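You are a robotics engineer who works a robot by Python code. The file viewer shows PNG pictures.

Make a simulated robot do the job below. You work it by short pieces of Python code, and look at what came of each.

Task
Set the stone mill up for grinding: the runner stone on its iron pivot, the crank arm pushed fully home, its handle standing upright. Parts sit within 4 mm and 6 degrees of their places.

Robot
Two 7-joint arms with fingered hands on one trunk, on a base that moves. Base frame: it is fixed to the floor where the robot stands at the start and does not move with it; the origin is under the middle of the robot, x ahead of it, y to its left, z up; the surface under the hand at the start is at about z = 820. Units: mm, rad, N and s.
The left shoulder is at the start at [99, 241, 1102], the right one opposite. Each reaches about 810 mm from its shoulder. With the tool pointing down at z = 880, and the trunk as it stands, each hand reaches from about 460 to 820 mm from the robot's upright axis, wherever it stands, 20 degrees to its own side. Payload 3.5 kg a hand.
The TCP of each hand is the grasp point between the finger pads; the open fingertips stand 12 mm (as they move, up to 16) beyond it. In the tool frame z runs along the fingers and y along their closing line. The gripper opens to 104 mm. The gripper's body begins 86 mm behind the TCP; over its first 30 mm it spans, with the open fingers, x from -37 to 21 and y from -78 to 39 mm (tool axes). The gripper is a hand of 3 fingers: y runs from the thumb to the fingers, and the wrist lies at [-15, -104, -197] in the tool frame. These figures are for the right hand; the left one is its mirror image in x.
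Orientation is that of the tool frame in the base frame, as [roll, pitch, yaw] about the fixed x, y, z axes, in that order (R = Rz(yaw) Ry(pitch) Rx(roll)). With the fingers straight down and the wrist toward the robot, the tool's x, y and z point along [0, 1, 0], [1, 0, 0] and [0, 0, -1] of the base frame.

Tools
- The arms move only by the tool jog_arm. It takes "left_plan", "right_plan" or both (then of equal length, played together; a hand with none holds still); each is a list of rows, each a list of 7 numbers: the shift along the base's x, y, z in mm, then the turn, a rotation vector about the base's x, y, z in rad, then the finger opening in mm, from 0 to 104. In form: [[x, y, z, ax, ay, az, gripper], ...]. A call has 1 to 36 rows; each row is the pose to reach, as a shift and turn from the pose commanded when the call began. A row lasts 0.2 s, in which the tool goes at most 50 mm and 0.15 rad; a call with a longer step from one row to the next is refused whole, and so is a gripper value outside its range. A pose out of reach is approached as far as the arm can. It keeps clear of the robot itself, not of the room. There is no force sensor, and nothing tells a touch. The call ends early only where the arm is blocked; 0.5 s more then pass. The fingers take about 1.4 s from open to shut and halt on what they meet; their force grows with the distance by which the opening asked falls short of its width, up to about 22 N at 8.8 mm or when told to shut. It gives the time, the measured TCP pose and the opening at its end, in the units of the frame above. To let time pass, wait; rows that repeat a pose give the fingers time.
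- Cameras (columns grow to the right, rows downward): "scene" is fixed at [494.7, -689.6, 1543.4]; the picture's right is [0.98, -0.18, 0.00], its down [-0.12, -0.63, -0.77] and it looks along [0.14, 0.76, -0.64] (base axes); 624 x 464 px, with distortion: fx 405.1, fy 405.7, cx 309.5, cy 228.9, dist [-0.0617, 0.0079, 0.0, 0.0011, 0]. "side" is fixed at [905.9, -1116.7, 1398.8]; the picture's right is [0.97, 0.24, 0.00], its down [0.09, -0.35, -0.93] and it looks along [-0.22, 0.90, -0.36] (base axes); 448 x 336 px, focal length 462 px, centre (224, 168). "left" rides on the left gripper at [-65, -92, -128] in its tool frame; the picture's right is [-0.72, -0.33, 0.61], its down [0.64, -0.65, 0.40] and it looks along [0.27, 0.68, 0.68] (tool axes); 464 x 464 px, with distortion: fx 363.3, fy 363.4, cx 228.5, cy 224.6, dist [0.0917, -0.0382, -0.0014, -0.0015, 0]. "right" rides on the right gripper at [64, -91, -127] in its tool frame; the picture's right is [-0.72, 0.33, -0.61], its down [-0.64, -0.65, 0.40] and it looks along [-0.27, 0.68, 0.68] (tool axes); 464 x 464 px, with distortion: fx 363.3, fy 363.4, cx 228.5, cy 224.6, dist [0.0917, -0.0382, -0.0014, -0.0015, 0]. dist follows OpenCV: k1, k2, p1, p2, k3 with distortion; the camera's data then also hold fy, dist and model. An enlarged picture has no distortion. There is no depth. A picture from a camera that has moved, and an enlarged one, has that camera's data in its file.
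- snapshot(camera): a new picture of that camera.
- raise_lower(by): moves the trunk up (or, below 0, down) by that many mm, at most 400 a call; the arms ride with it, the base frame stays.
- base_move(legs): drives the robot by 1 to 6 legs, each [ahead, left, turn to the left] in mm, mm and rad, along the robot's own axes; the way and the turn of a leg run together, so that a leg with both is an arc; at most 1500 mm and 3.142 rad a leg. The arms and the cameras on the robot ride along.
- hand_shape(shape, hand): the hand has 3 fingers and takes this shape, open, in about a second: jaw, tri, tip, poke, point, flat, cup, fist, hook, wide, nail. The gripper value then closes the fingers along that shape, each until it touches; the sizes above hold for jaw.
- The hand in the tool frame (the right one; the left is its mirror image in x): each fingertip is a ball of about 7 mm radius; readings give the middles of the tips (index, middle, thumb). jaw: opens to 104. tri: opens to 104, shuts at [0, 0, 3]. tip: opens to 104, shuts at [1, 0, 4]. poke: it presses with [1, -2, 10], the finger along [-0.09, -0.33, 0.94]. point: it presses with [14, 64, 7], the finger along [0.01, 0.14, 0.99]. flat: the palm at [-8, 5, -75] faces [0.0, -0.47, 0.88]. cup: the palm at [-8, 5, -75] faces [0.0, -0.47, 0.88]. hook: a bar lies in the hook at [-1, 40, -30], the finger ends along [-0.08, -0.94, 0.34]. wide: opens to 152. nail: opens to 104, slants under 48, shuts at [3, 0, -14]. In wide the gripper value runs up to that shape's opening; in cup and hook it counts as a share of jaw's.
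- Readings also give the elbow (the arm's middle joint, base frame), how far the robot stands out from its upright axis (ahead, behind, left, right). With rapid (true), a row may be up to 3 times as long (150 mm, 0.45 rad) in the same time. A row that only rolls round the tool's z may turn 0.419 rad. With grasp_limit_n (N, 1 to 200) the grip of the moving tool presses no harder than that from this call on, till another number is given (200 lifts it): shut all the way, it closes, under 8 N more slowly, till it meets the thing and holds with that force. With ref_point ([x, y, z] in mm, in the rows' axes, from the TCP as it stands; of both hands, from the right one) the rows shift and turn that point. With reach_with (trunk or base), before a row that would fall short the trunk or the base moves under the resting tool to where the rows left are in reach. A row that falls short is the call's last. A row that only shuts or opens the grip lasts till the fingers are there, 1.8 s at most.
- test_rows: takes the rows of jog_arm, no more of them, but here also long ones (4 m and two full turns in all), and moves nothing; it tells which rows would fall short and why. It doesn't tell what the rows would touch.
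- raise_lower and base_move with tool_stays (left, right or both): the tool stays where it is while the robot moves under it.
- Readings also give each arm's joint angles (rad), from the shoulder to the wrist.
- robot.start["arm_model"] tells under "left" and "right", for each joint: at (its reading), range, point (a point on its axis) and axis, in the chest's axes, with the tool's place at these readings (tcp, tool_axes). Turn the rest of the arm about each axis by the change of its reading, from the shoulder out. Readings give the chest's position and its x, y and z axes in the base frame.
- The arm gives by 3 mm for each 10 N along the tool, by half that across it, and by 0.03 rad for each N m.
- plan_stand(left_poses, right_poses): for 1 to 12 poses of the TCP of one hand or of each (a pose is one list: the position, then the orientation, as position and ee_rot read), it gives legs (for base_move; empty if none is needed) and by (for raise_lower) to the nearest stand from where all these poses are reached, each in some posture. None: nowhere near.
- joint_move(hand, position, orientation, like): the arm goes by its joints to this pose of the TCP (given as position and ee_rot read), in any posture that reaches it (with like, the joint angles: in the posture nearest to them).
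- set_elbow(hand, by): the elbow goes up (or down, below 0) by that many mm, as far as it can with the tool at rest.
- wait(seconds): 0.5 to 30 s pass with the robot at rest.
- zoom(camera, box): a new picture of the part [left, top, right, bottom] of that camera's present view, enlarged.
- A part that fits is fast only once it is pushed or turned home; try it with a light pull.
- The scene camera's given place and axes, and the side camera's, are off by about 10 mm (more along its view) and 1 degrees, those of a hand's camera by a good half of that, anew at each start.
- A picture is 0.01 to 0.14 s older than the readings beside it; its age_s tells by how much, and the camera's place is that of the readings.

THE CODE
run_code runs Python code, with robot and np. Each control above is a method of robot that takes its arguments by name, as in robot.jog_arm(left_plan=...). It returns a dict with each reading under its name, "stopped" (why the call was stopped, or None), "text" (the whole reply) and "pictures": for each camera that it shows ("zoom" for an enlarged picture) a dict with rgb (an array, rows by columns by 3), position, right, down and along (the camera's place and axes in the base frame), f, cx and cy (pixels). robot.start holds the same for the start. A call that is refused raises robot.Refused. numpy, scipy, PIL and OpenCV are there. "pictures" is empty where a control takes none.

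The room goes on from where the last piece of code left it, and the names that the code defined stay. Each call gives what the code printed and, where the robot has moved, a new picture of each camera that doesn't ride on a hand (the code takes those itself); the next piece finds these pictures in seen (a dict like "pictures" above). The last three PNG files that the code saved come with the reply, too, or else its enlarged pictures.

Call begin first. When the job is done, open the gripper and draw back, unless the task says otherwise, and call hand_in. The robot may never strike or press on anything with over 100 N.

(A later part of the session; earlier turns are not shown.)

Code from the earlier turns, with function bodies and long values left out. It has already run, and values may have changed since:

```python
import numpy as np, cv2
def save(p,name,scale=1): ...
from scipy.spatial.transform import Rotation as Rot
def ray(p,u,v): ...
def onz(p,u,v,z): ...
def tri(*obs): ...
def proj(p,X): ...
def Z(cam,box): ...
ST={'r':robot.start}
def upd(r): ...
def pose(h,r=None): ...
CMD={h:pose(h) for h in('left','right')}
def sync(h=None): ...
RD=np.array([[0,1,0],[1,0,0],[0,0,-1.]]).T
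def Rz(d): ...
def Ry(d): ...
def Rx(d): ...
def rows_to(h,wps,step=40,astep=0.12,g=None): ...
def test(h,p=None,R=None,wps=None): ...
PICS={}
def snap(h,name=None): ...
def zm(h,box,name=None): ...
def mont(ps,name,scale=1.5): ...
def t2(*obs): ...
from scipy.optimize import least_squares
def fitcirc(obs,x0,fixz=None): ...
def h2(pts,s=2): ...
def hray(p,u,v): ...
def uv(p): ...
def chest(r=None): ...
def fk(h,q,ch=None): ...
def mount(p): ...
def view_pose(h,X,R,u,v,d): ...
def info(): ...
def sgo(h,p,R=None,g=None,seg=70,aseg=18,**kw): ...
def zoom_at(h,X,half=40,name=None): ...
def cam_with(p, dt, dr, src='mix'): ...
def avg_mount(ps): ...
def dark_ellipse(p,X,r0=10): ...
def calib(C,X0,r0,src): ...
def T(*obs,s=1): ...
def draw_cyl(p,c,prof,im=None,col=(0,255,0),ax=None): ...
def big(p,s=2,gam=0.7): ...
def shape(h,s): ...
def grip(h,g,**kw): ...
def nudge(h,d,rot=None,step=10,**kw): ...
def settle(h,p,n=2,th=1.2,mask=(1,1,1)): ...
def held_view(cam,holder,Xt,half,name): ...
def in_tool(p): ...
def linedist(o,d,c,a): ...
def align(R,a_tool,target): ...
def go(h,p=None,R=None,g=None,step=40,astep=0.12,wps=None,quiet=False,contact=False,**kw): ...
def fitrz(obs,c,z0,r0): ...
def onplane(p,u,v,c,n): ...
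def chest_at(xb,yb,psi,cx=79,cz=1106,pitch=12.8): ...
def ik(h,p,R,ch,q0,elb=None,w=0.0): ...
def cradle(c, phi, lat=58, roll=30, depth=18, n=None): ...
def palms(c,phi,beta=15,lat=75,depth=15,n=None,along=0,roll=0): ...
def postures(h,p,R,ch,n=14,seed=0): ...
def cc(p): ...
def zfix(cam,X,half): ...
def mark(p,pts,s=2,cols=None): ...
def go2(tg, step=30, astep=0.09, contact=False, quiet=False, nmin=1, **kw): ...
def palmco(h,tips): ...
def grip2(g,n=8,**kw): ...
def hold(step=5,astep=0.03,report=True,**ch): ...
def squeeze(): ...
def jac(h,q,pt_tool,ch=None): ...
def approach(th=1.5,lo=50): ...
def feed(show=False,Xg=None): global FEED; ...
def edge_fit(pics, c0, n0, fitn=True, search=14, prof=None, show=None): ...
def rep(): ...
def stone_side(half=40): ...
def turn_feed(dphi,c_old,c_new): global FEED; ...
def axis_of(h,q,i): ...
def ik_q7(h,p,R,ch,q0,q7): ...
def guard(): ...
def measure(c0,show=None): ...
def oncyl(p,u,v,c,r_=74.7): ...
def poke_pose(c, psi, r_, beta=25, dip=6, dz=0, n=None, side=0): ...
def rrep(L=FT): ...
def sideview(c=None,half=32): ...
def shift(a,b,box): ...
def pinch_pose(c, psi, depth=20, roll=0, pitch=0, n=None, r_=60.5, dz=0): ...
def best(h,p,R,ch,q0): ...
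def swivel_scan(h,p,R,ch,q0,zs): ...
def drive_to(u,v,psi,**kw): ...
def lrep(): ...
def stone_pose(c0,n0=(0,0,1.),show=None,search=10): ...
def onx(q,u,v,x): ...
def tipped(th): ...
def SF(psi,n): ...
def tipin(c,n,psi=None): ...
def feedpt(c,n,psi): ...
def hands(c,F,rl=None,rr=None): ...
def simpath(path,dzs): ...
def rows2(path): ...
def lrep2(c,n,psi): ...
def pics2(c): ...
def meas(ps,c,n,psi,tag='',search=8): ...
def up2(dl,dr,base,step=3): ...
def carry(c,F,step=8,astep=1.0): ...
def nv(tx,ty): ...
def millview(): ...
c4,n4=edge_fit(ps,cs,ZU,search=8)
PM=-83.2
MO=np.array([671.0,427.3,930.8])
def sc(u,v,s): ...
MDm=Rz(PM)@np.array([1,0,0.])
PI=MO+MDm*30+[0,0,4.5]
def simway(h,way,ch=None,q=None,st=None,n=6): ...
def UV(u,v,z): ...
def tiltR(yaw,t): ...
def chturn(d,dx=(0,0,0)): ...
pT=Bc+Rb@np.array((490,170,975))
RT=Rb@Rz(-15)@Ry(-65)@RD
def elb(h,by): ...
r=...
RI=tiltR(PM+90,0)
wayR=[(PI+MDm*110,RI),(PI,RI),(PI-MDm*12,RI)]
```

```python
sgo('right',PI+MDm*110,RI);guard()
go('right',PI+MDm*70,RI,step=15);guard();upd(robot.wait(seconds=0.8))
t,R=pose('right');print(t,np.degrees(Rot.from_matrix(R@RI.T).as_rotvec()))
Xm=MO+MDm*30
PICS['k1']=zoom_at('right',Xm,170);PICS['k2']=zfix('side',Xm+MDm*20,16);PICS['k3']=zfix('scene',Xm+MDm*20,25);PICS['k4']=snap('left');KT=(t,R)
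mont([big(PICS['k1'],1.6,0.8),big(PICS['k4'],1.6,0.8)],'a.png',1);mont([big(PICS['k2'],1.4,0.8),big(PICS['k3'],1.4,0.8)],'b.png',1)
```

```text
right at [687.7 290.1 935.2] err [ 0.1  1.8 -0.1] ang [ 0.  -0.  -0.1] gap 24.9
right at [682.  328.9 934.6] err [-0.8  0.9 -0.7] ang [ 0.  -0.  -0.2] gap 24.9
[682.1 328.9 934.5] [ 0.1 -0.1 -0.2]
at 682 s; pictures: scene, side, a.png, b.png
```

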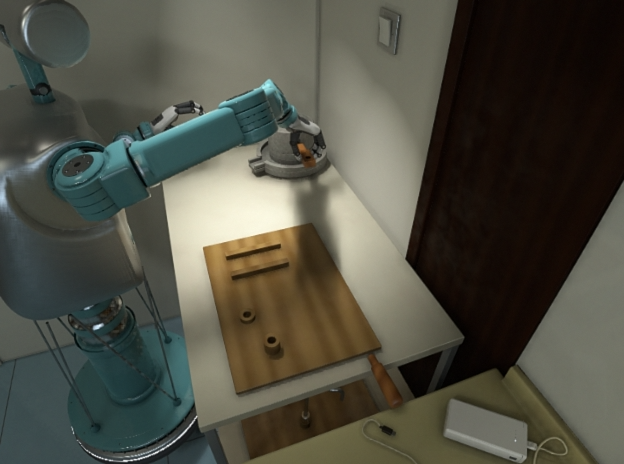

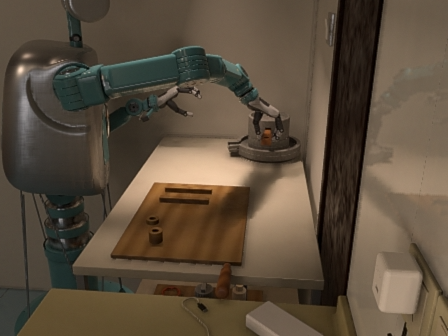

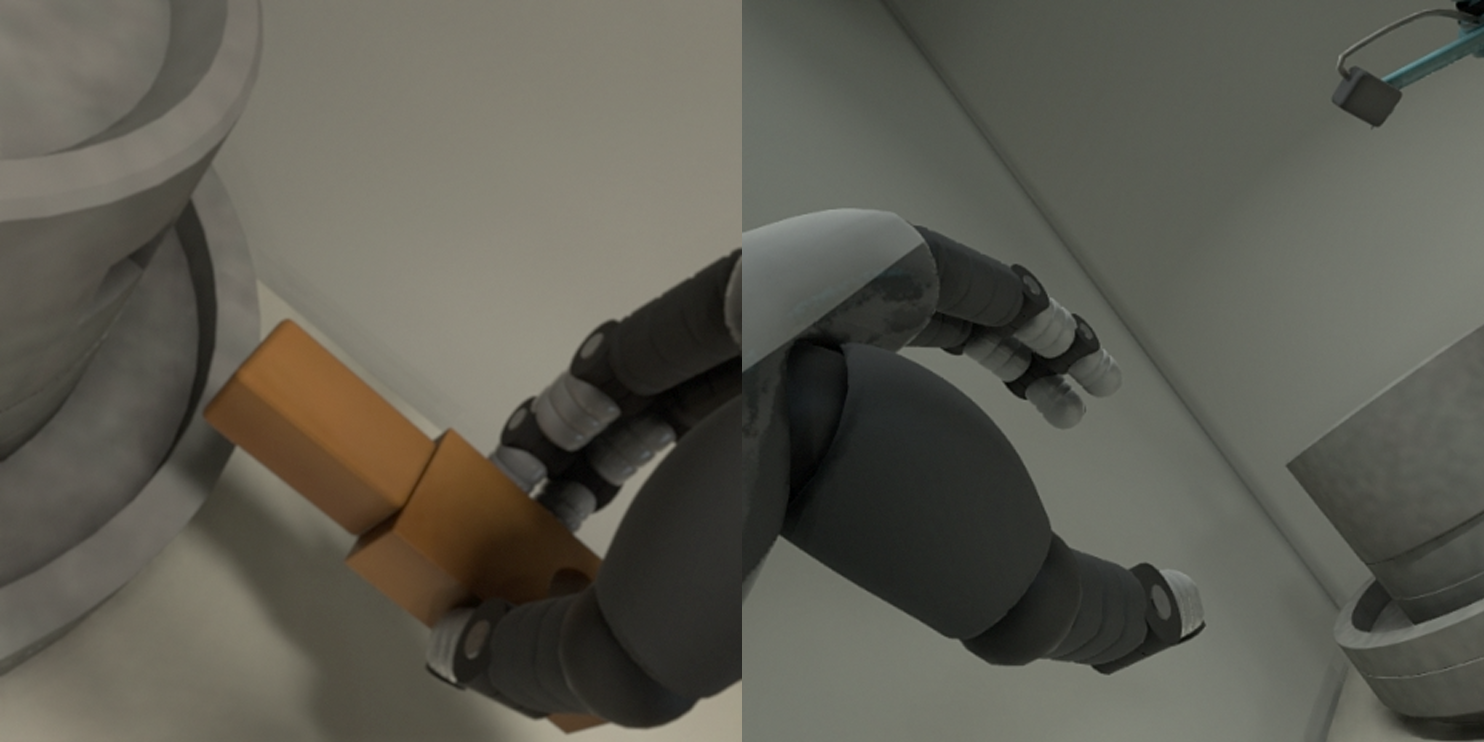

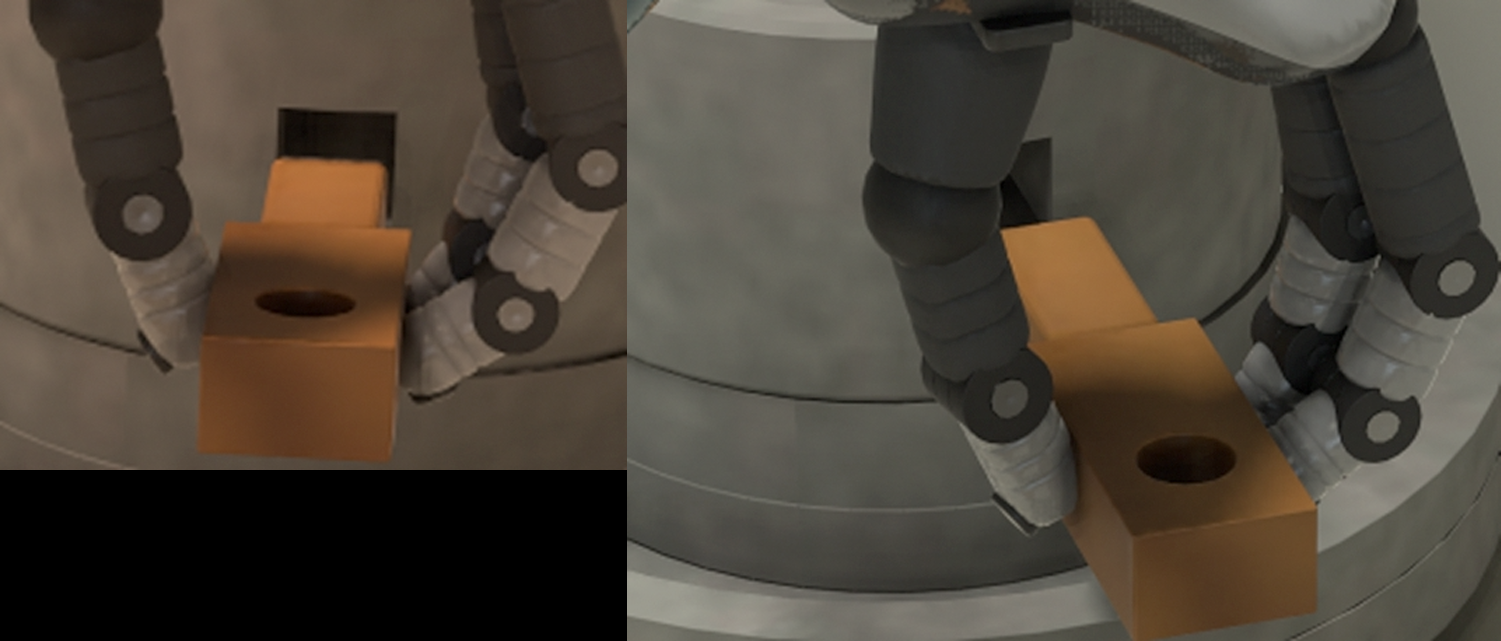

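```python
CM={'A':(0,15.8,9.85),'B':(0,-15.8,9.85),'C':(-66.9,-15.8,9.85),'D':(-66.9,15.8,9.85),'D_':(-66.9,15.8,-9.85),'C_':(-66.9,-15.8,-9.85),'A_':(0,15.8,-9.85),'B_':(0,-15.8,-9.85),'H':(-45.4,0,9.85),'T1':(41.3,9.7,9.7),'T2':(41.3,-9.7,9.7),'T1_':(41.3,9.7,-9.7),'T2_':(41.3,-9.7,-9.7)}
FI=Rz(PM+180)
def fitcrank(obs,o0):
    def res(x):
        F=FI@Rot.from_rotvec(x[3:]).as_matrix();o=MO+FI@x[:3];out=[]
        for nm,s,d in obs:
            p=cc(nm)
            for k,uvp in d.items():
                X=o+F@np.array(CM[k]);out+=list((proj(p,X)[0]-np.array(sc(*uvp,s)))*np.linalg.norm(X-p['position'])/p['f'])
        return np.array(out)
    s_=least_squares(res,list(o0)+[0,0,0],x_scale=[1,1,1,.02,.02,.02]);x=s_.x
    F=FI@Rot.from_rotvec(x[3:]).as_matrix();o=MO+FI@x[:3]
    print('shoulder rel',x[:3],'rot',np.degrees(x[3:]),'tip rel',FI.T@(o+F[:,0]*41.3-MO),'rms',np.sqrt(np.mean(s_.fun**2)).round(2));return o,F
o1={'A':(393,531),'B':(449,429),'A_':(345,561),'D_':(568,733),'T2':(285,318),'T1':(236,375),'T1_':(203,414)}
o2={'A':(226,223),'B':(411,229),'C':(398,346),'D':(203,337),'D_':(199,452),'C_':(391,460),'H':(305.5,302.5),'T1':(275,157),'T2':(386,161)}
o3={'B':(573,320),'C':(690,503),'D':(509,537),'C_':(690,609),'H':(559,459),'T2':(464,215)}
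oK,FK=fitcrank([('k1',1.6,o1),('k2',1.4,o2),('k3',1.4,o3)],[-70,0,0])
fitcrank([('k1',1.6,o1)],[-70,0,0]);fitcrank([('k2',1.4,o2),('k3',1.4,o3)],[-70,0,0])
def onplane(p,u,v):
    o,d=ray(p,u,v);X=o+d*((MO-o)@MDm)/(d@MDm);return FI.T@(X-MO)
print('mortise corners side',onplane(cc('k2'),*sc(279,108,1.4)),onplane(cc('k2'),*sc(397,113,1.4)),'scene',onplane(cc('k3'),*sc(424,139,1.4)))
print('in tool',KT[1].T@(oK-KT[0]))
z=zoom_at('right',MO,45,'k5');im=big(z,2,0.6)
pts=[MO+FI@np.array([0,a,b]) for a,b in((10.35,10.3),(-10.35,10.3),(-10.35,-10.3),(10.35,-10.3))]
for u,v in proj(cc(z),np.array(pts)): cv2.circle(im,(int((u+.5)*2),int((v+.5)*2)),3,(0,255,0),1)
mont([im],'a.png',1)
```

```text
shoulder rel [-70.6  -0.4   0.4] rot [ 0.1  0.3 -0.3] tip rel [-29.3  -0.6   0.2] rms 0.36
shoulder rel [-70.6  -0.2   1. ] rot [-0.7  1.2 -0.8] tip rel [-29.3  -0.8   0.2] rms 0.43
shoulder rel [-70.   -0.4   0.1] rot [ 0.1  0.3 -0.2] tip rel [-28.7  -0.6  -0. ] rms 0.25
mortise corners side [-0.   9.5 10.5] [ -0.  -11.4  10.4] scene [ -0. -11.  10.]
in tool [28.4  0.9  3.3]
at 682 s; pictures: a.png
```

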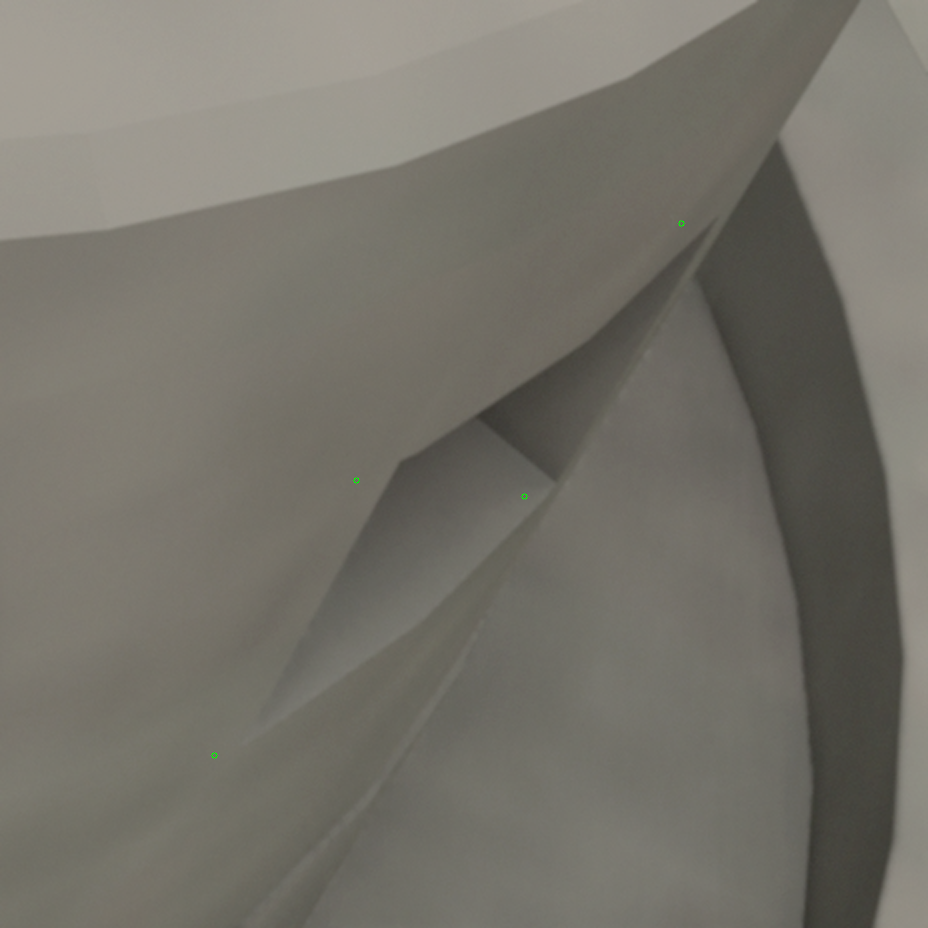

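```python
XTL,e1=tri((cc('k5'),*sc(400,461,2)),(cc('k2'),*sc(279,108,1.4)));XTR,e2=tri((cc('k5'),*sc(720,215,2)),(cc('k2'),*sc(397,113,1.4)),(cc('k3'),*sc(424,139,1.4)))
print(FI.T@(XTL-MO),e1,FI.T@(XTR-MO),e2)
mo=FI.T@((XTL+XTR)/2-MO)-[0,0,10.3];print('mouth centre rel',mo)
TIPT=KT[1].T@(oK+FK[:,0]*41.3-KT[0]);AXT=KT[1].T@FK
def tiprep():
    t,R=pose('right');x=FI.T@(t+R@TIPT-MO)-mo
    print(' tip',x,'rot',np.degrees(Rot.from_matrix(FI.T@R@AXT).as_rotvec()),'give',FI.T@(t-CMD['right'][0]),'gap',ST['r']['right_finger_gap'],np.array(ST['r']['right_fingertips'])[:,0]);return x
x=tiprep()
nudge('right',FI@np.array([-8-x[0],-x[1],-x[2]]),rot=FI@np.array([0,-0.3,0.3]),step=6,quiet=True);upd(robot.wait(seconds=0.5));x=tiprep()
nudge('right',FI@np.array([-3-x[0],-x[1]*.7,-x[2]*.7]),step=3,quiet=True);upd(robot.wait(seconds=0.5));x=tiprep()
def mouthview(name='a.png'):
    mont([big(zoom_at('right',MO,60),1.3,0.7),big(zfix('side',MO,10),1.3,0.8),big(zfix('scene',MO,12),0.95,0.8)],name,1)
mouthview()
```

```text
[-0.7  9.2 10.9] [0.3, 0.3] [ -0.8 -11.2  10.7] [0.4, 0.2, 0.6]
mouth centre rel [-0.8 -1.   0.5]
 tip [-28.6   0.4  -0.3] rot [ 0.1  0.3 -0.3] give [ 1.   0.6 -0.8] gap 24.9 [ 8.3 -9.4 -0.3]
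 tip [-8.4 -0.5  2.4] rot [0.2 0.1 0.2] give [ 0.6 -0.5  1.3] gap 25.7 [ 8.8 -9.4 -1.3]
 tip [-1.3 -0.6 -0.2] rot [0.4 0.2 0.2] give [ 2.3 -0.9  0.4] gap 25.7 [ 8.8 -9.4 -1.3]
at 685 s; pictures: scene, side, a.png
```

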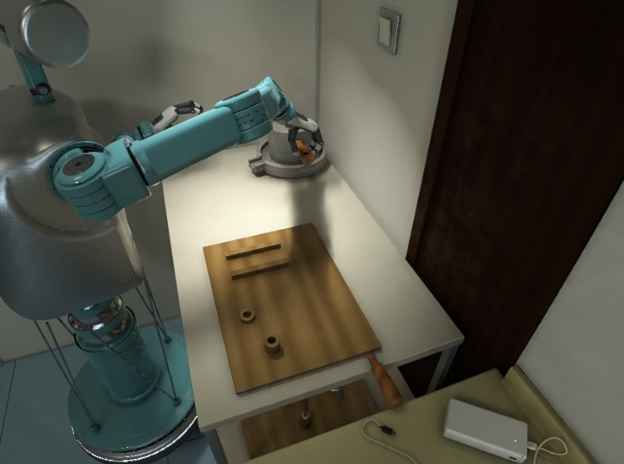

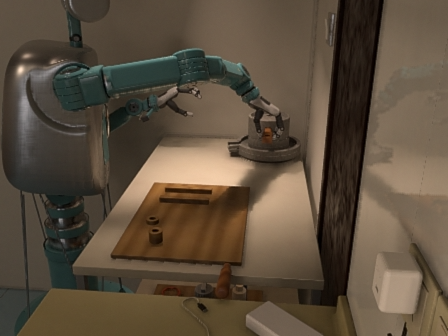

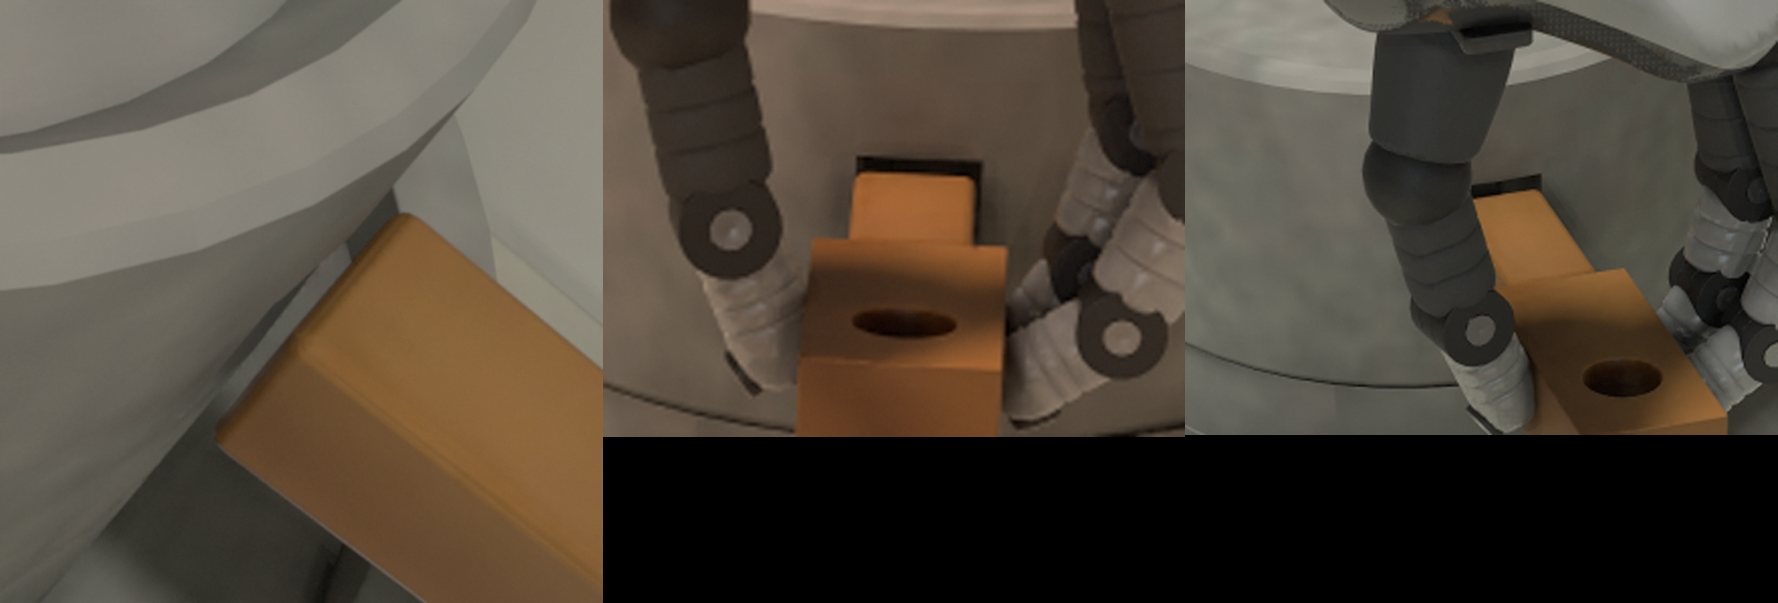

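```python
PICS['k5']=zoom_at('right',MO,45);PICS['k2']=zfix('side',MO+[0,0,8],6);PICS['k3']=zfix('scene',MO+[0,0,8],8)
mont([big(PICS['k5'],2,0.55)],'a.png',1);mont([big(PICS['k2'],1.6,0.7),big(PICS['k3'],1.2,0.7)],'b.png',1)
```

```text
at 685 s; pictures: a.png, b.png
```

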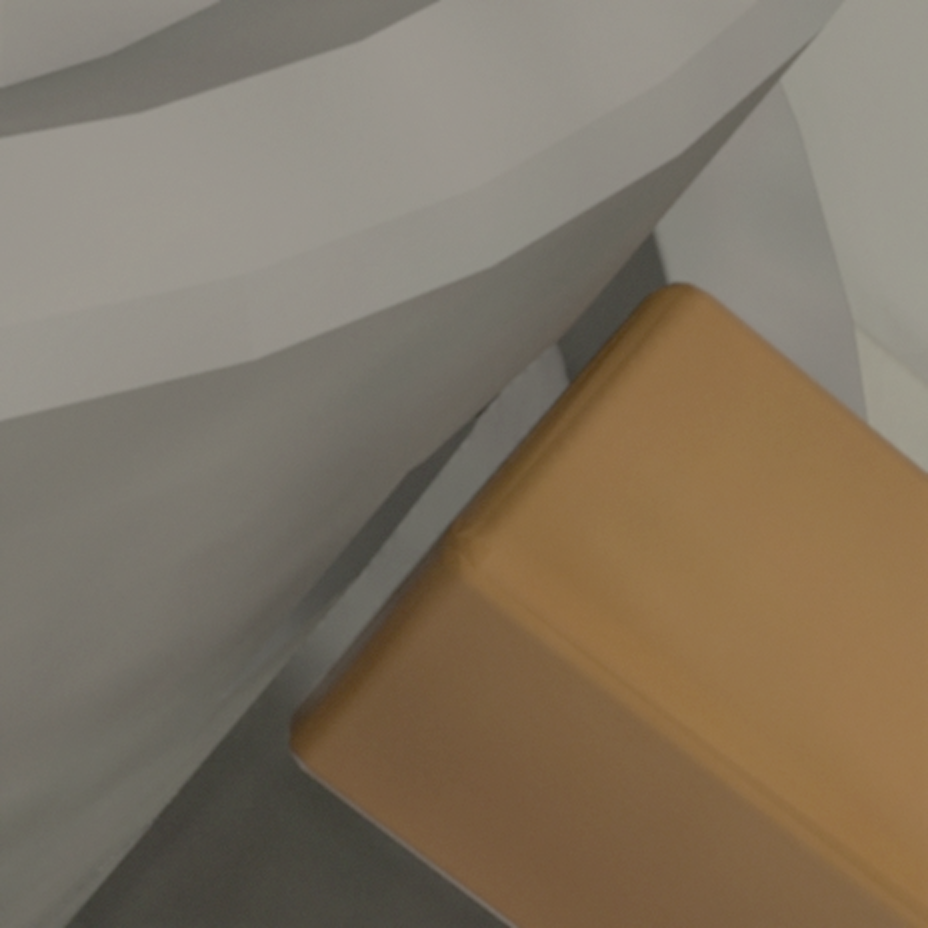

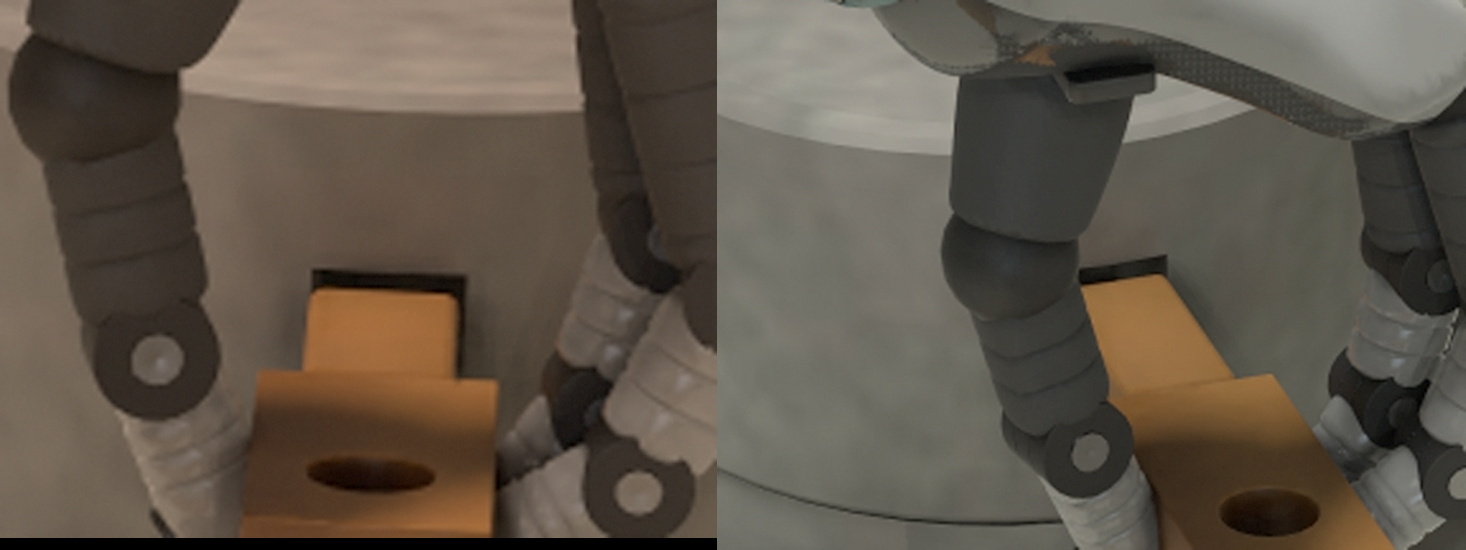

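```python
def onpl(p,u,v,x0):
    o,d=ray(p,u,v);P0=MO+FI@np.array([x0,0,0]);X=o+d*((P0-o)@MDm)/(d@MDm);return (FI.T@(X-MO)-mo).round(2)
for dd in(2,3,4,5):
    print(dd,'side',onpl(cc('k2'),*sc(384.5,290,1.6),-0.8-dd),'scene',onpl(cc('k3'),*sc(1120-717,280,1.2),-0.8-dd))
print('mouth side',onpl(cc('k2'),*sc(390.5,272.5,1.6),-1.3),'scene',onpl(cc('k3'),*sc(1120-717,263,1.2),-1.3),onpl(cc('k3'),*sc(1167-717,255,1.2),-0.8))
im=big(PICS['k5'],2,0.55);t,R=pose('right');F=R@AXT;tip=t+R@TIPT
for o_,F_,a,col in((MO+FI@mo,FI,10.35,(0,255,0)),(tip,F,9.9,(255,0,0))):
    P_=proj(cc('k5'),np.array([o_+F_@np.array([0,i*a,j*a]) for i,j in((1,1),(-1,1),(-1,-1),(1,-1))]))
    cv2.polylines(im,[np.round((P_+.5)*2).astype(np.int32)],True,col,1,cv2.LINE_AA)
mont([im],'a.png',1)
```

```text
2 side [-2.   0.7  8.2] scene [-2.  -0.7  7.9]
3 side [-3.   0.6  8.5] scene [-3.  -0.4  8.4]
4 side [-4.   0.6  8.8] scene [-4.  -0.1  9. ]
5 side [-5.   0.6  9.1] scene [-5.   0.1  9.5]
mouth side [-0.5 -0.  10.3] scene [-0.5 -1.2 10.3] [-0.  -9.9 10.2]
at 685 s; pictures: a.png
```

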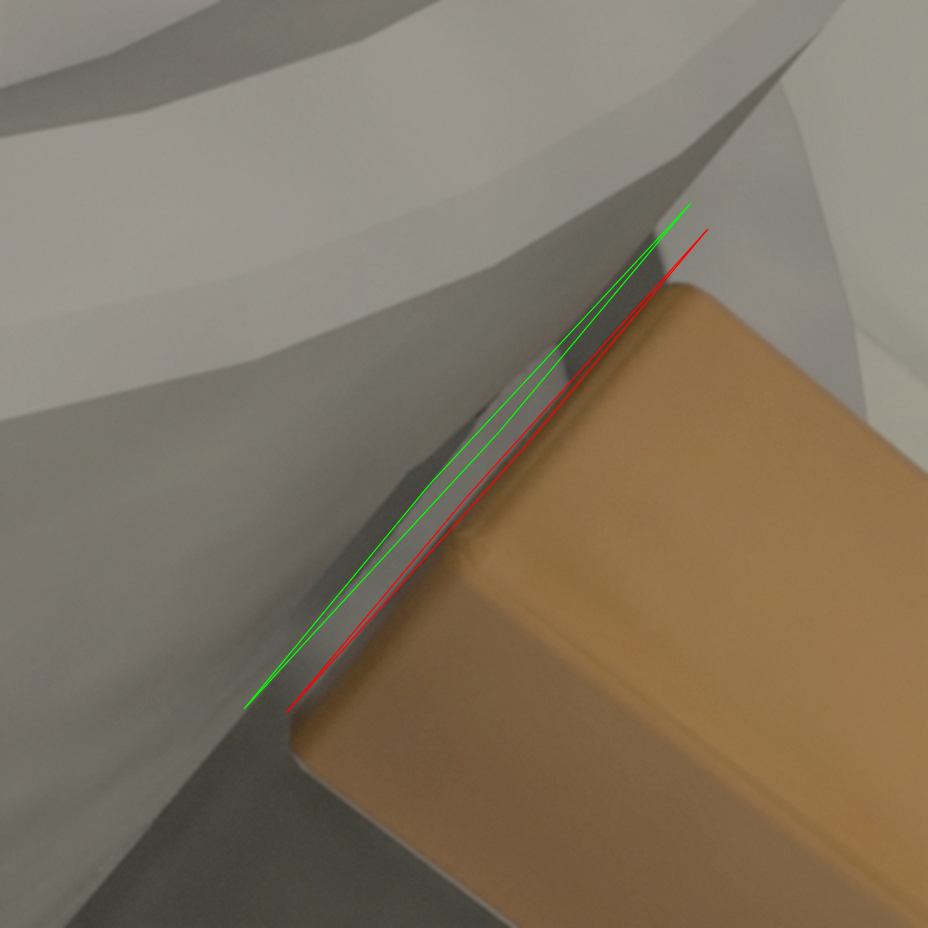

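```python
nudge('right',FI@np.array([0.5,-0.6,1.1]),step=1,quiet=True,contact=True);x=tiprep()
nudge('right',FI@np.array([5,0,0]),step=1.2,quiet=True,contact=True);x=tiprep()
nudge('right',FI@np.array([4,0,0]),step=1.2,quiet=True,contact=True);upd(robot.wait(seconds=0.5));x=tiprep()
mouthview()
```

```text
tip [-2.4 -1.2  0.9] rot [0.3 0.1 0.2] give [ 0.7 -1.   0.3] gap 25.7 [ 8.8 -9.4 -1.3]
 tip [ 3.8 -2.   1.6] rot [0.3 0.1 0.2] give [ 1.9 -1.7  1. ] gap 24.4 [ 8.8 -9.4 -0.4]
 tip [ 7.  -1.3  0.3] rot [0.2 0.1 0.1] give [ 1.  -0.9 -0.3] gap 24.4 [ 8.8 -9.4 -0.4]
at 688 s; pictures: scene, side, a.png
```

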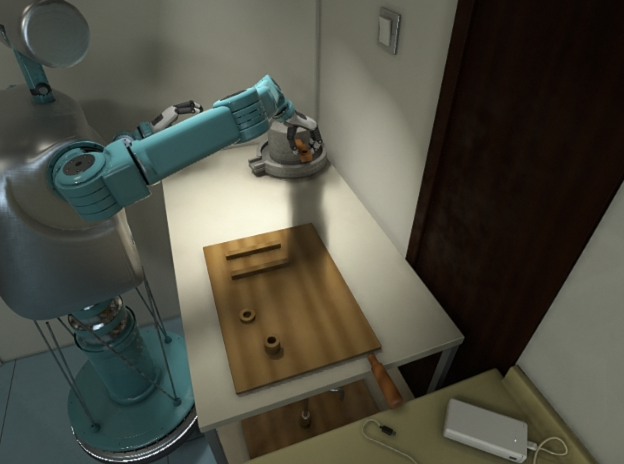

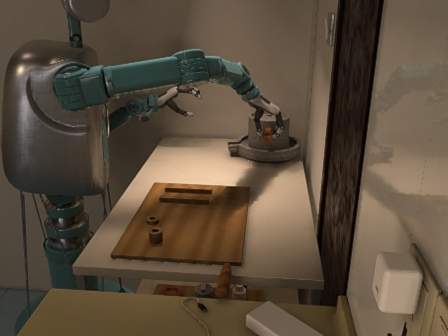

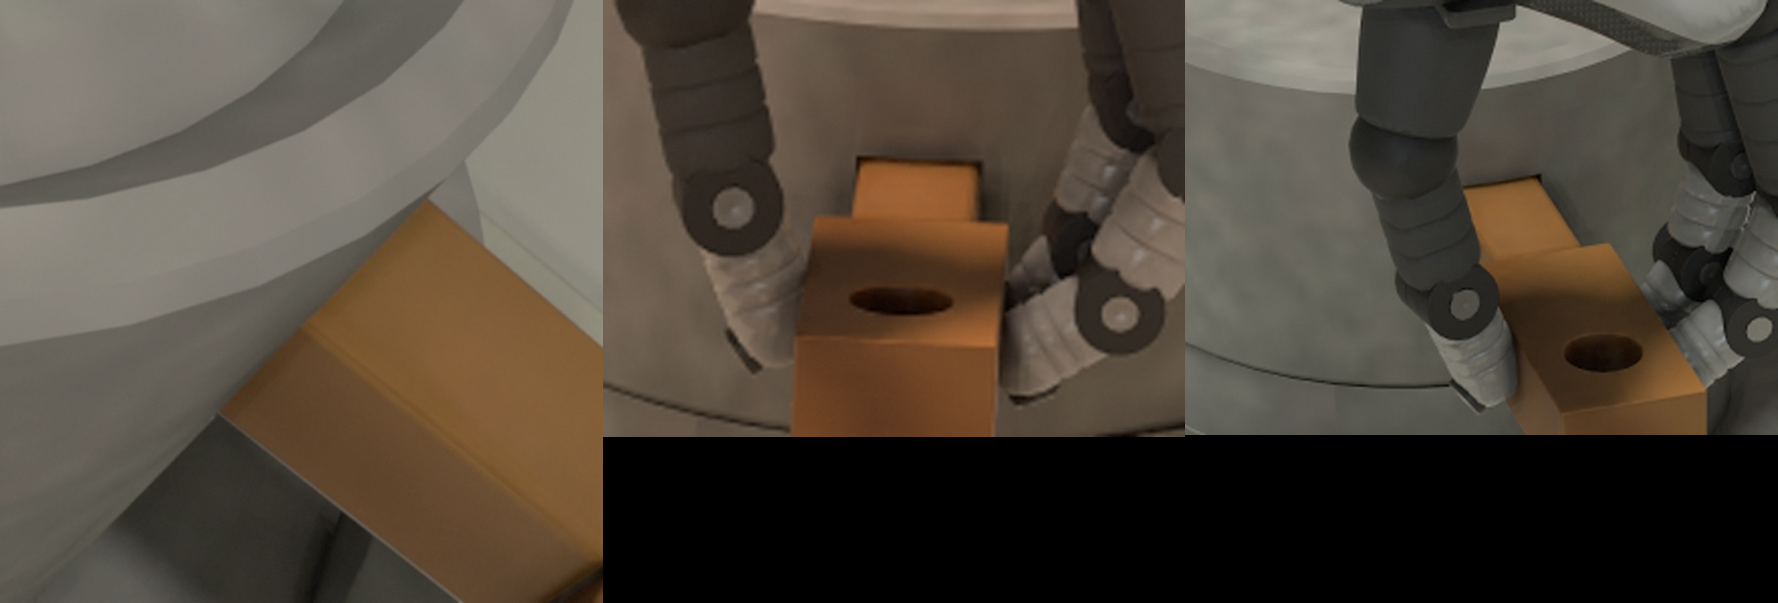

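```python
for d in(8,8,8,6,4):
    nudge('right',FI@np.array([d,0,0]),step=2,quiet=True,contact=True);guard();x=tiprep()
    if (FI.T@(pose('right')[0]-CMD['right'][0]))[0]<-3.5: break
upd(robot.wait(seconds=0.6));x=tiprep()
def crankview(name='a.png'):
    mont([big(zoom_at('right',MO+MDm*15,90),1.3,0.7),big(zfix('side',MO+MDm*20,14),1.3,0.8),big(zfix('scene',MO+MDm*20,16),0.95,0.8)],name,1)
crankview()
```

```text
tip [14.1 -0.3  1.3] rot [0.3 0.2 0.2] give [ 0.2 -0.   0.8] gap 24.4 [ 8.8 -9.4 -0.4]
 tip [22.6  0.2  1.3] rot [0.2 0.  0.1] give [0.7 0.6 0.7] gap 24.4 [ 8.8 -7.6 -0.4]
 tip [31.9 -1.5  0. ] rot [0.2 0.  0.1] give [ 2.  -1.1 -0.6] gap 24.4 [ 8.8 -7.6 -0.4]
 tip [37.7 -1.   1.1] rot [0.2 0.  0.1] give [ 1.8 -0.6  0.5] gap 24.4 [ 8.8 -7.6 -0.4]
 tip [39.7 -1.6 -0.6] rot [ 0.3  0.2 -0. ] give [-0.2 -1.  -1.1] gap 24.4 [ 7.6 -7.6 -0.4]
 tip [39.8 -1.3 -0.5] rot [0.3 0.2 0. ] give [-0.1 -0.9 -1. ] gap 24.4 [ 7.6 -7.6 -0.4]
at 694 s; pictures: scene, side, a.png
```

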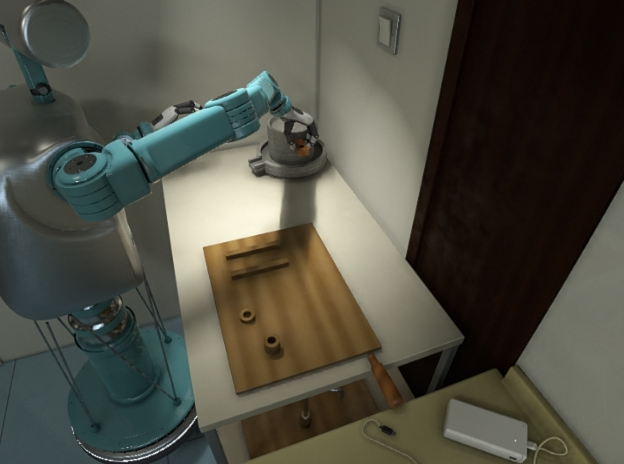

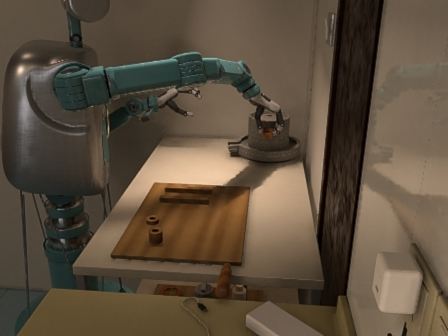

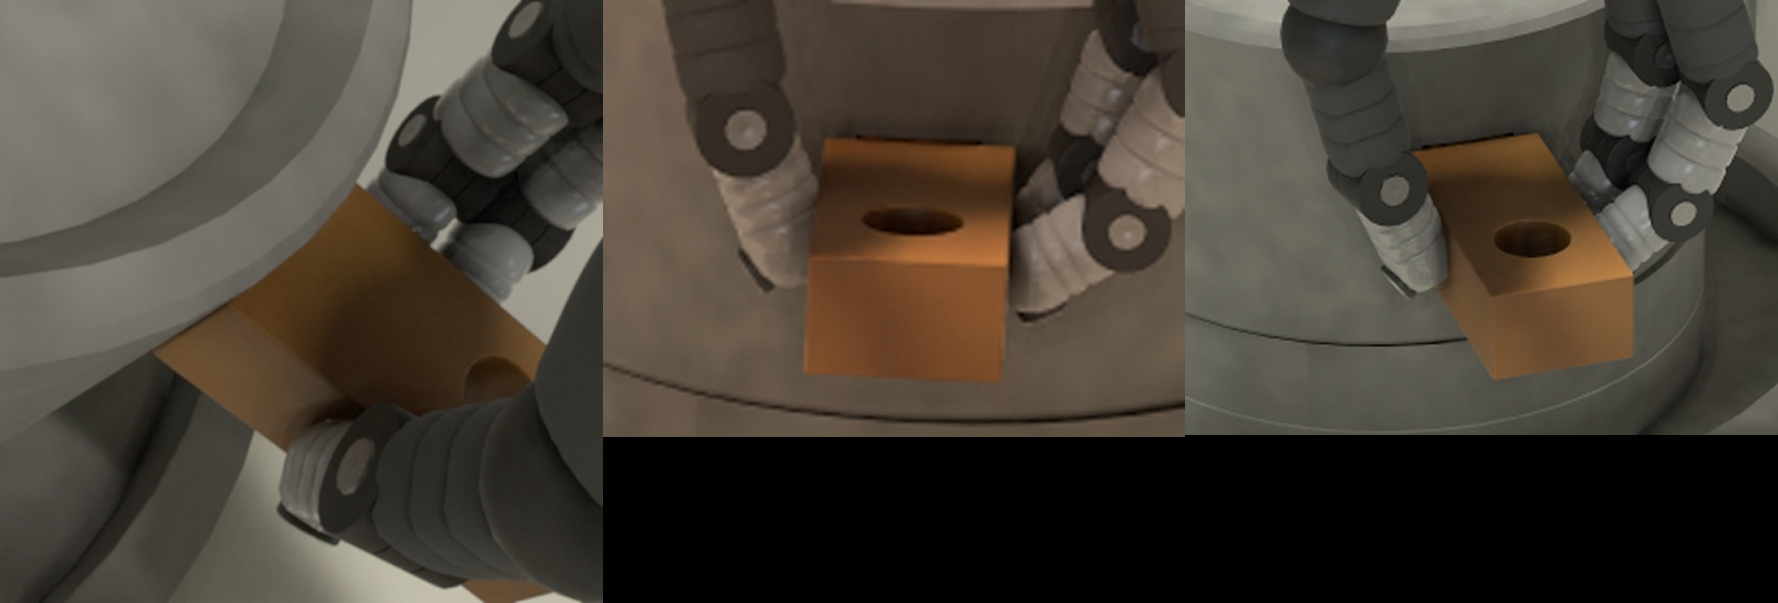

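```python
for d in(2,2,2):
    nudge('right',FI@np.array([d,0,0.2]),step=1,quiet=True,contact=True);guard();upd(robot.wait(seconds=0.6));x=tiprep()
PICS['k1']=zoom_at('right',MO+MDm*25,130);PICS['k2']=zfix('side',MO+MDm*25,14);PICS['k3']=zfix('scene',MO+MDm*25,16)
mont([big(PICS['k1'],1.6,0.7)],'a.png',1);mont([big(PICS['k2'],1.4,0.8),big(PICS['k3'],1.4,0.8)],'b.png',1)
```

```text
tip [41.1 -1.1  0.4] rot [ 0.4  0.2 -0.2] give [-0.8 -0.4 -0.3] gap 24.1 [ 7.6 -7.6 -0.5]
 tip [41.3 -1.1  0.3] rot [ 0.4  0.3 -0.2] give [-2.6 -0.4 -0.5] gap 24.1 [ 7.6 -7.6 -1.1]
 tip [41.9 -2.4 -0.1] rot [ 0.3  0.4 -0. ] give [-4.  -1.8 -0.8] gap 23.6 [ 7.6 -9.2 -1.6]
at 698 s; pictures: scene, side, a.png, b.png
```

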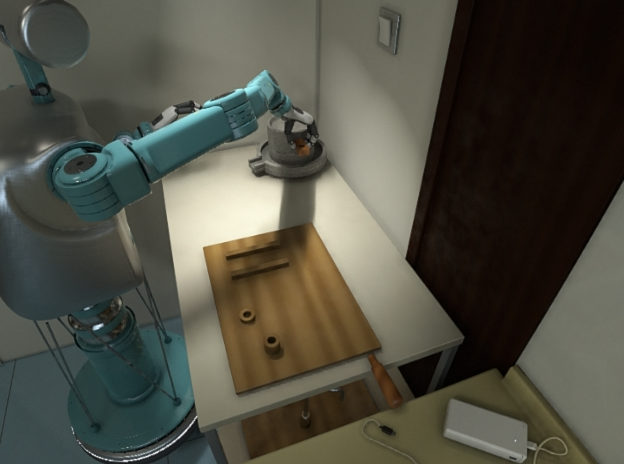

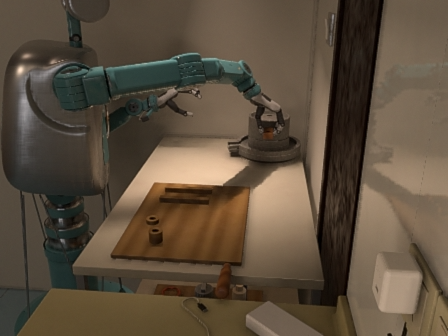

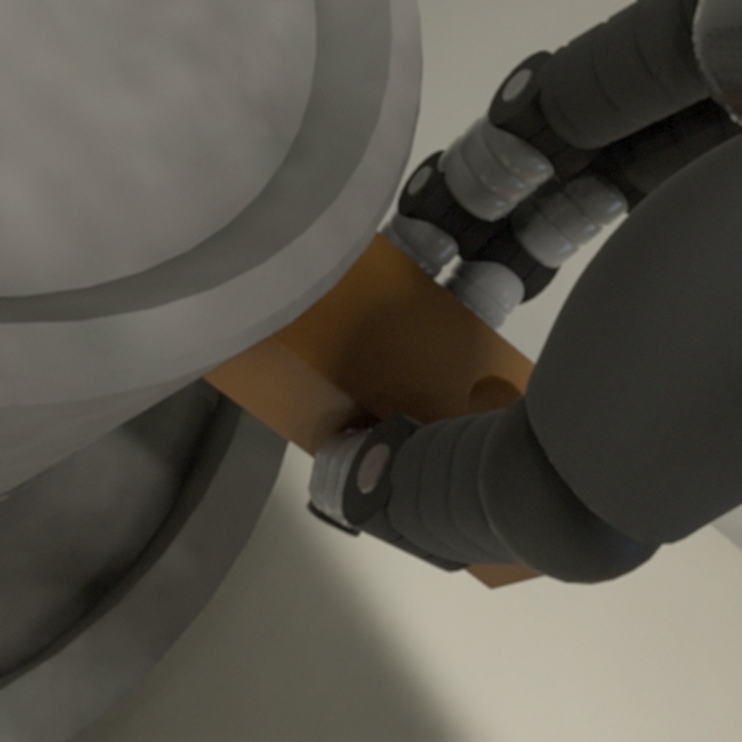

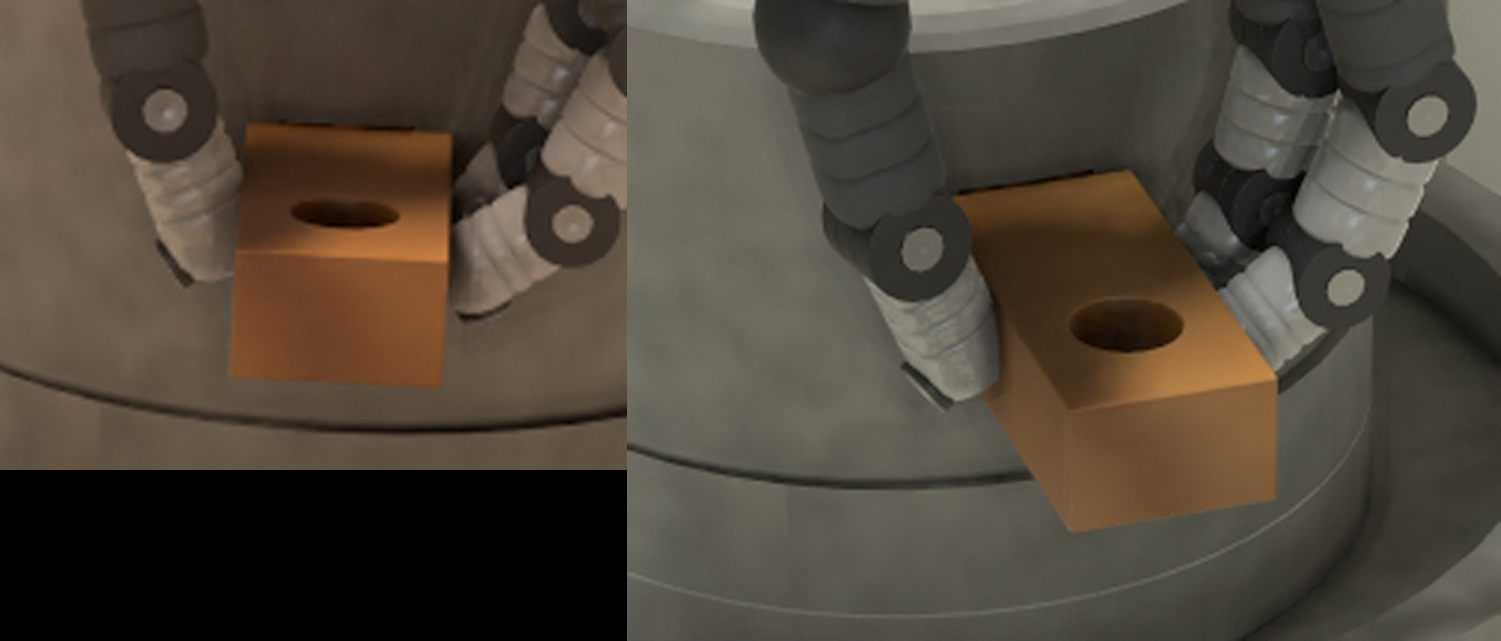

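```python
o2={'A':(248,124),'B':(451,133),'C':(447,263),'D':(238,251),'D_':(230,376),'C_':(440,387),'H':(345,213)}
o3={'B':(1131-627,170),'C':(1277-627,377),'D':(1073-627,409),'C_':(1276-627,498),'D_':(1071-627,532),'H':(1127-627,324.5)}
oK,FK=fitcrank([('k2',1.4,o2),('k3',1.4,o3),('k1',1.6,{'D_':(492,588)})],[0,0,0]);print('shoulder from stone axis',np.hypot(*(oK-c4)[:2]))
for d in(-4.5,-2,-2):
    nudge('right',FI@np.array([d,0,0]),step=1.5,quiet=True,contact=True);guard();upd(robot.wait(seconds=0.6));x=tiprep()
crankview()
```

```text
shoulder rel [-1.1 -1.6  0.7] rot [ 1.4 -0.4  1.6] tip rel [40.2 -0.5  1. ] rms 0.25
shoulder from stone axis 75.02303428594239
 tip [41.4 -2.3  1.7] rot [0.3 0.2 0.2] give [-0.1 -2.   0.6] gap 23.6 [ 7.6 -9.2 -0.2]
 tip [41.7 -1.6  0.3] rot [0.3 0.2 0.2] give [ 2.3 -1.4 -0.8] gap 23.5 [ 7.6 -8.7  0.5]
 tip [38.7 -0.2  1.9] rot [0.3 0.2 0.2] give [ 1.3 -0.   0.8] gap 23.2 [ 9.  -8.7  0.5]
at 703 s; pictures: scene, side, a.png
```

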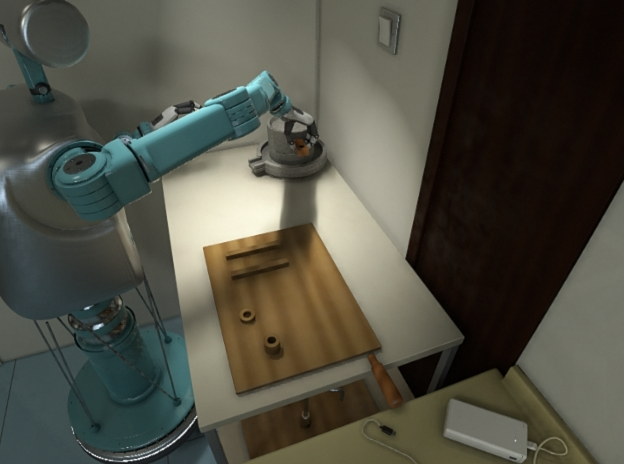

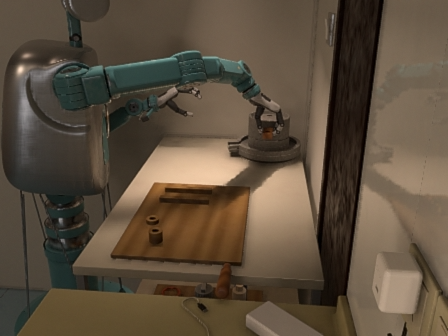

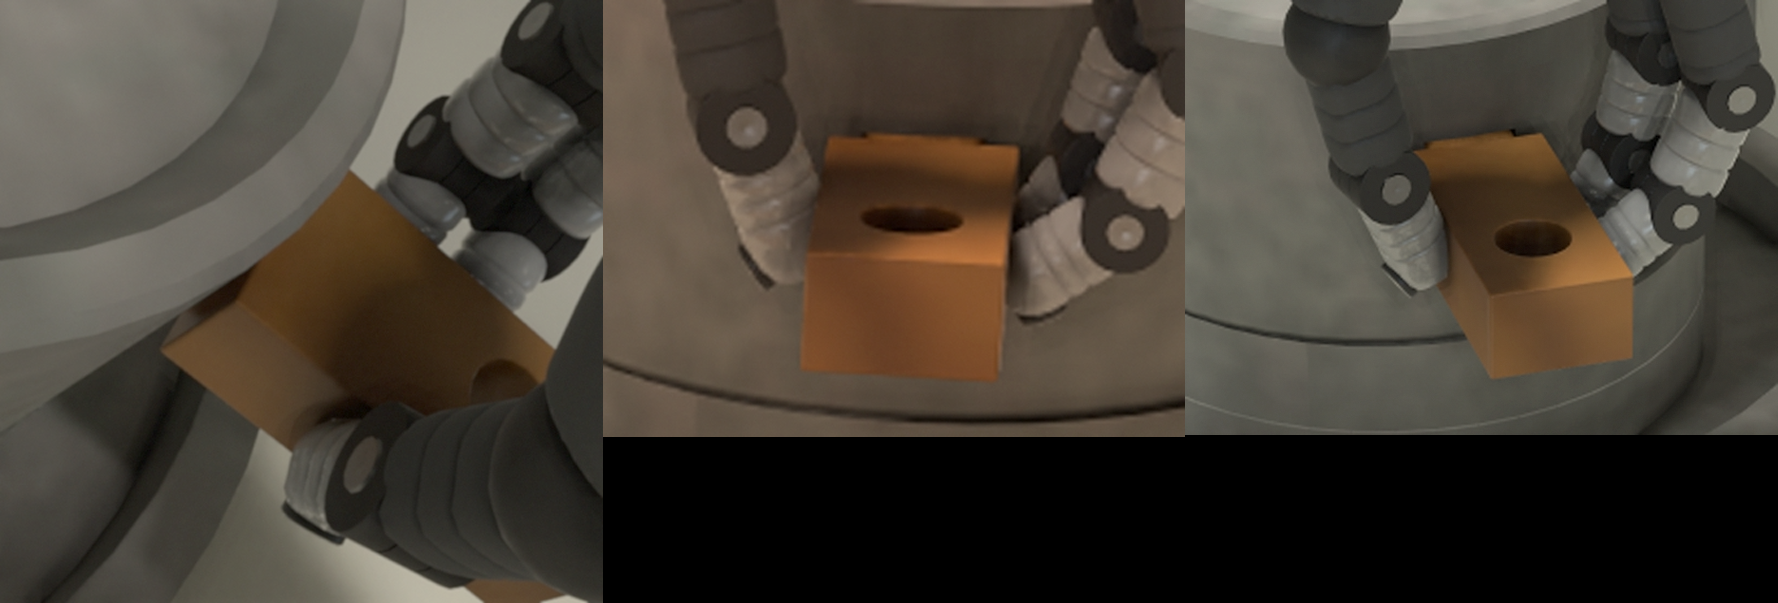

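```python
nudge('right',FI@np.array([4,-0.5,-1.0]),step=1.5,quiet=True,contact=True);x=tiprep()
nudge('right',FI@np.array([4.5,0,0]),step=1.2,quiet=True,contact=True);upd(robot.wait(seconds=1.0));x=tiprep()
nudge('right',FI@np.array([-2,0,0]),step=1,quiet=True,contact=True);upd(robot.wait(seconds=0.5));x=tiprep()
grip('right',46);upd(robot.wait(seconds=0.5));sync('right')
nudge('right',MDm*4+[0,0,25],step=8);nudge('right',MDm*50+[0,0,25],step=20);guard();upd(robot.wait(seconds=0.6))
PICS['k1']=zoom_at('right',MO+MDm*30,110);PICS['k2']=zfix('side',MO+MDm*25,14);PICS['k3']=zfix('scene',MO+MDm*25,16)
mont([big(PICS['k1'],1.6,0.7)],'a.png',1);mont([big(PICS['k2'],1.4,0.8),big(PICS['k3'],1.4,0.8)],'b.png',1)
```

```text
tip [41.3 -0.7  1.8] rot [0.3 0.2 0.1] give [-0.2  0.2  1.7] gap 23.2 [ 9.  -8.7  0.5]
 tip [42.6 -1.2  0.6] rot [ 0.2  0.3 -0. ] give [-3.3 -0.1  0.7] gap 23.5 [ 9.  -8.7 -1.2]
 tip [42.3 -1.1  0.8] rot [0.3 0.3 0.1] give [-1.6 -0.2  0.8] gap 23.5 [ 9.  -8.7 -1.2]
grip 46 45.2 [[9.4, 29.9, 4.2], [-8.3, 29.1, 2.1], [-1.6, -31.2, 2.4]] [676.3 402.2 935.6]
right at [675.8 397.9 959.6] err [-1.1 -0.2 -1. ] ang [0. 0. 0.] gap 45.8
right at [682.8 349.5 985.8] err [0.  1.  0.2] ang [ 0.  -0.1 -0. ] gap 45.8
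at 711 s; pictures: scene, side, a.png, b.png
```

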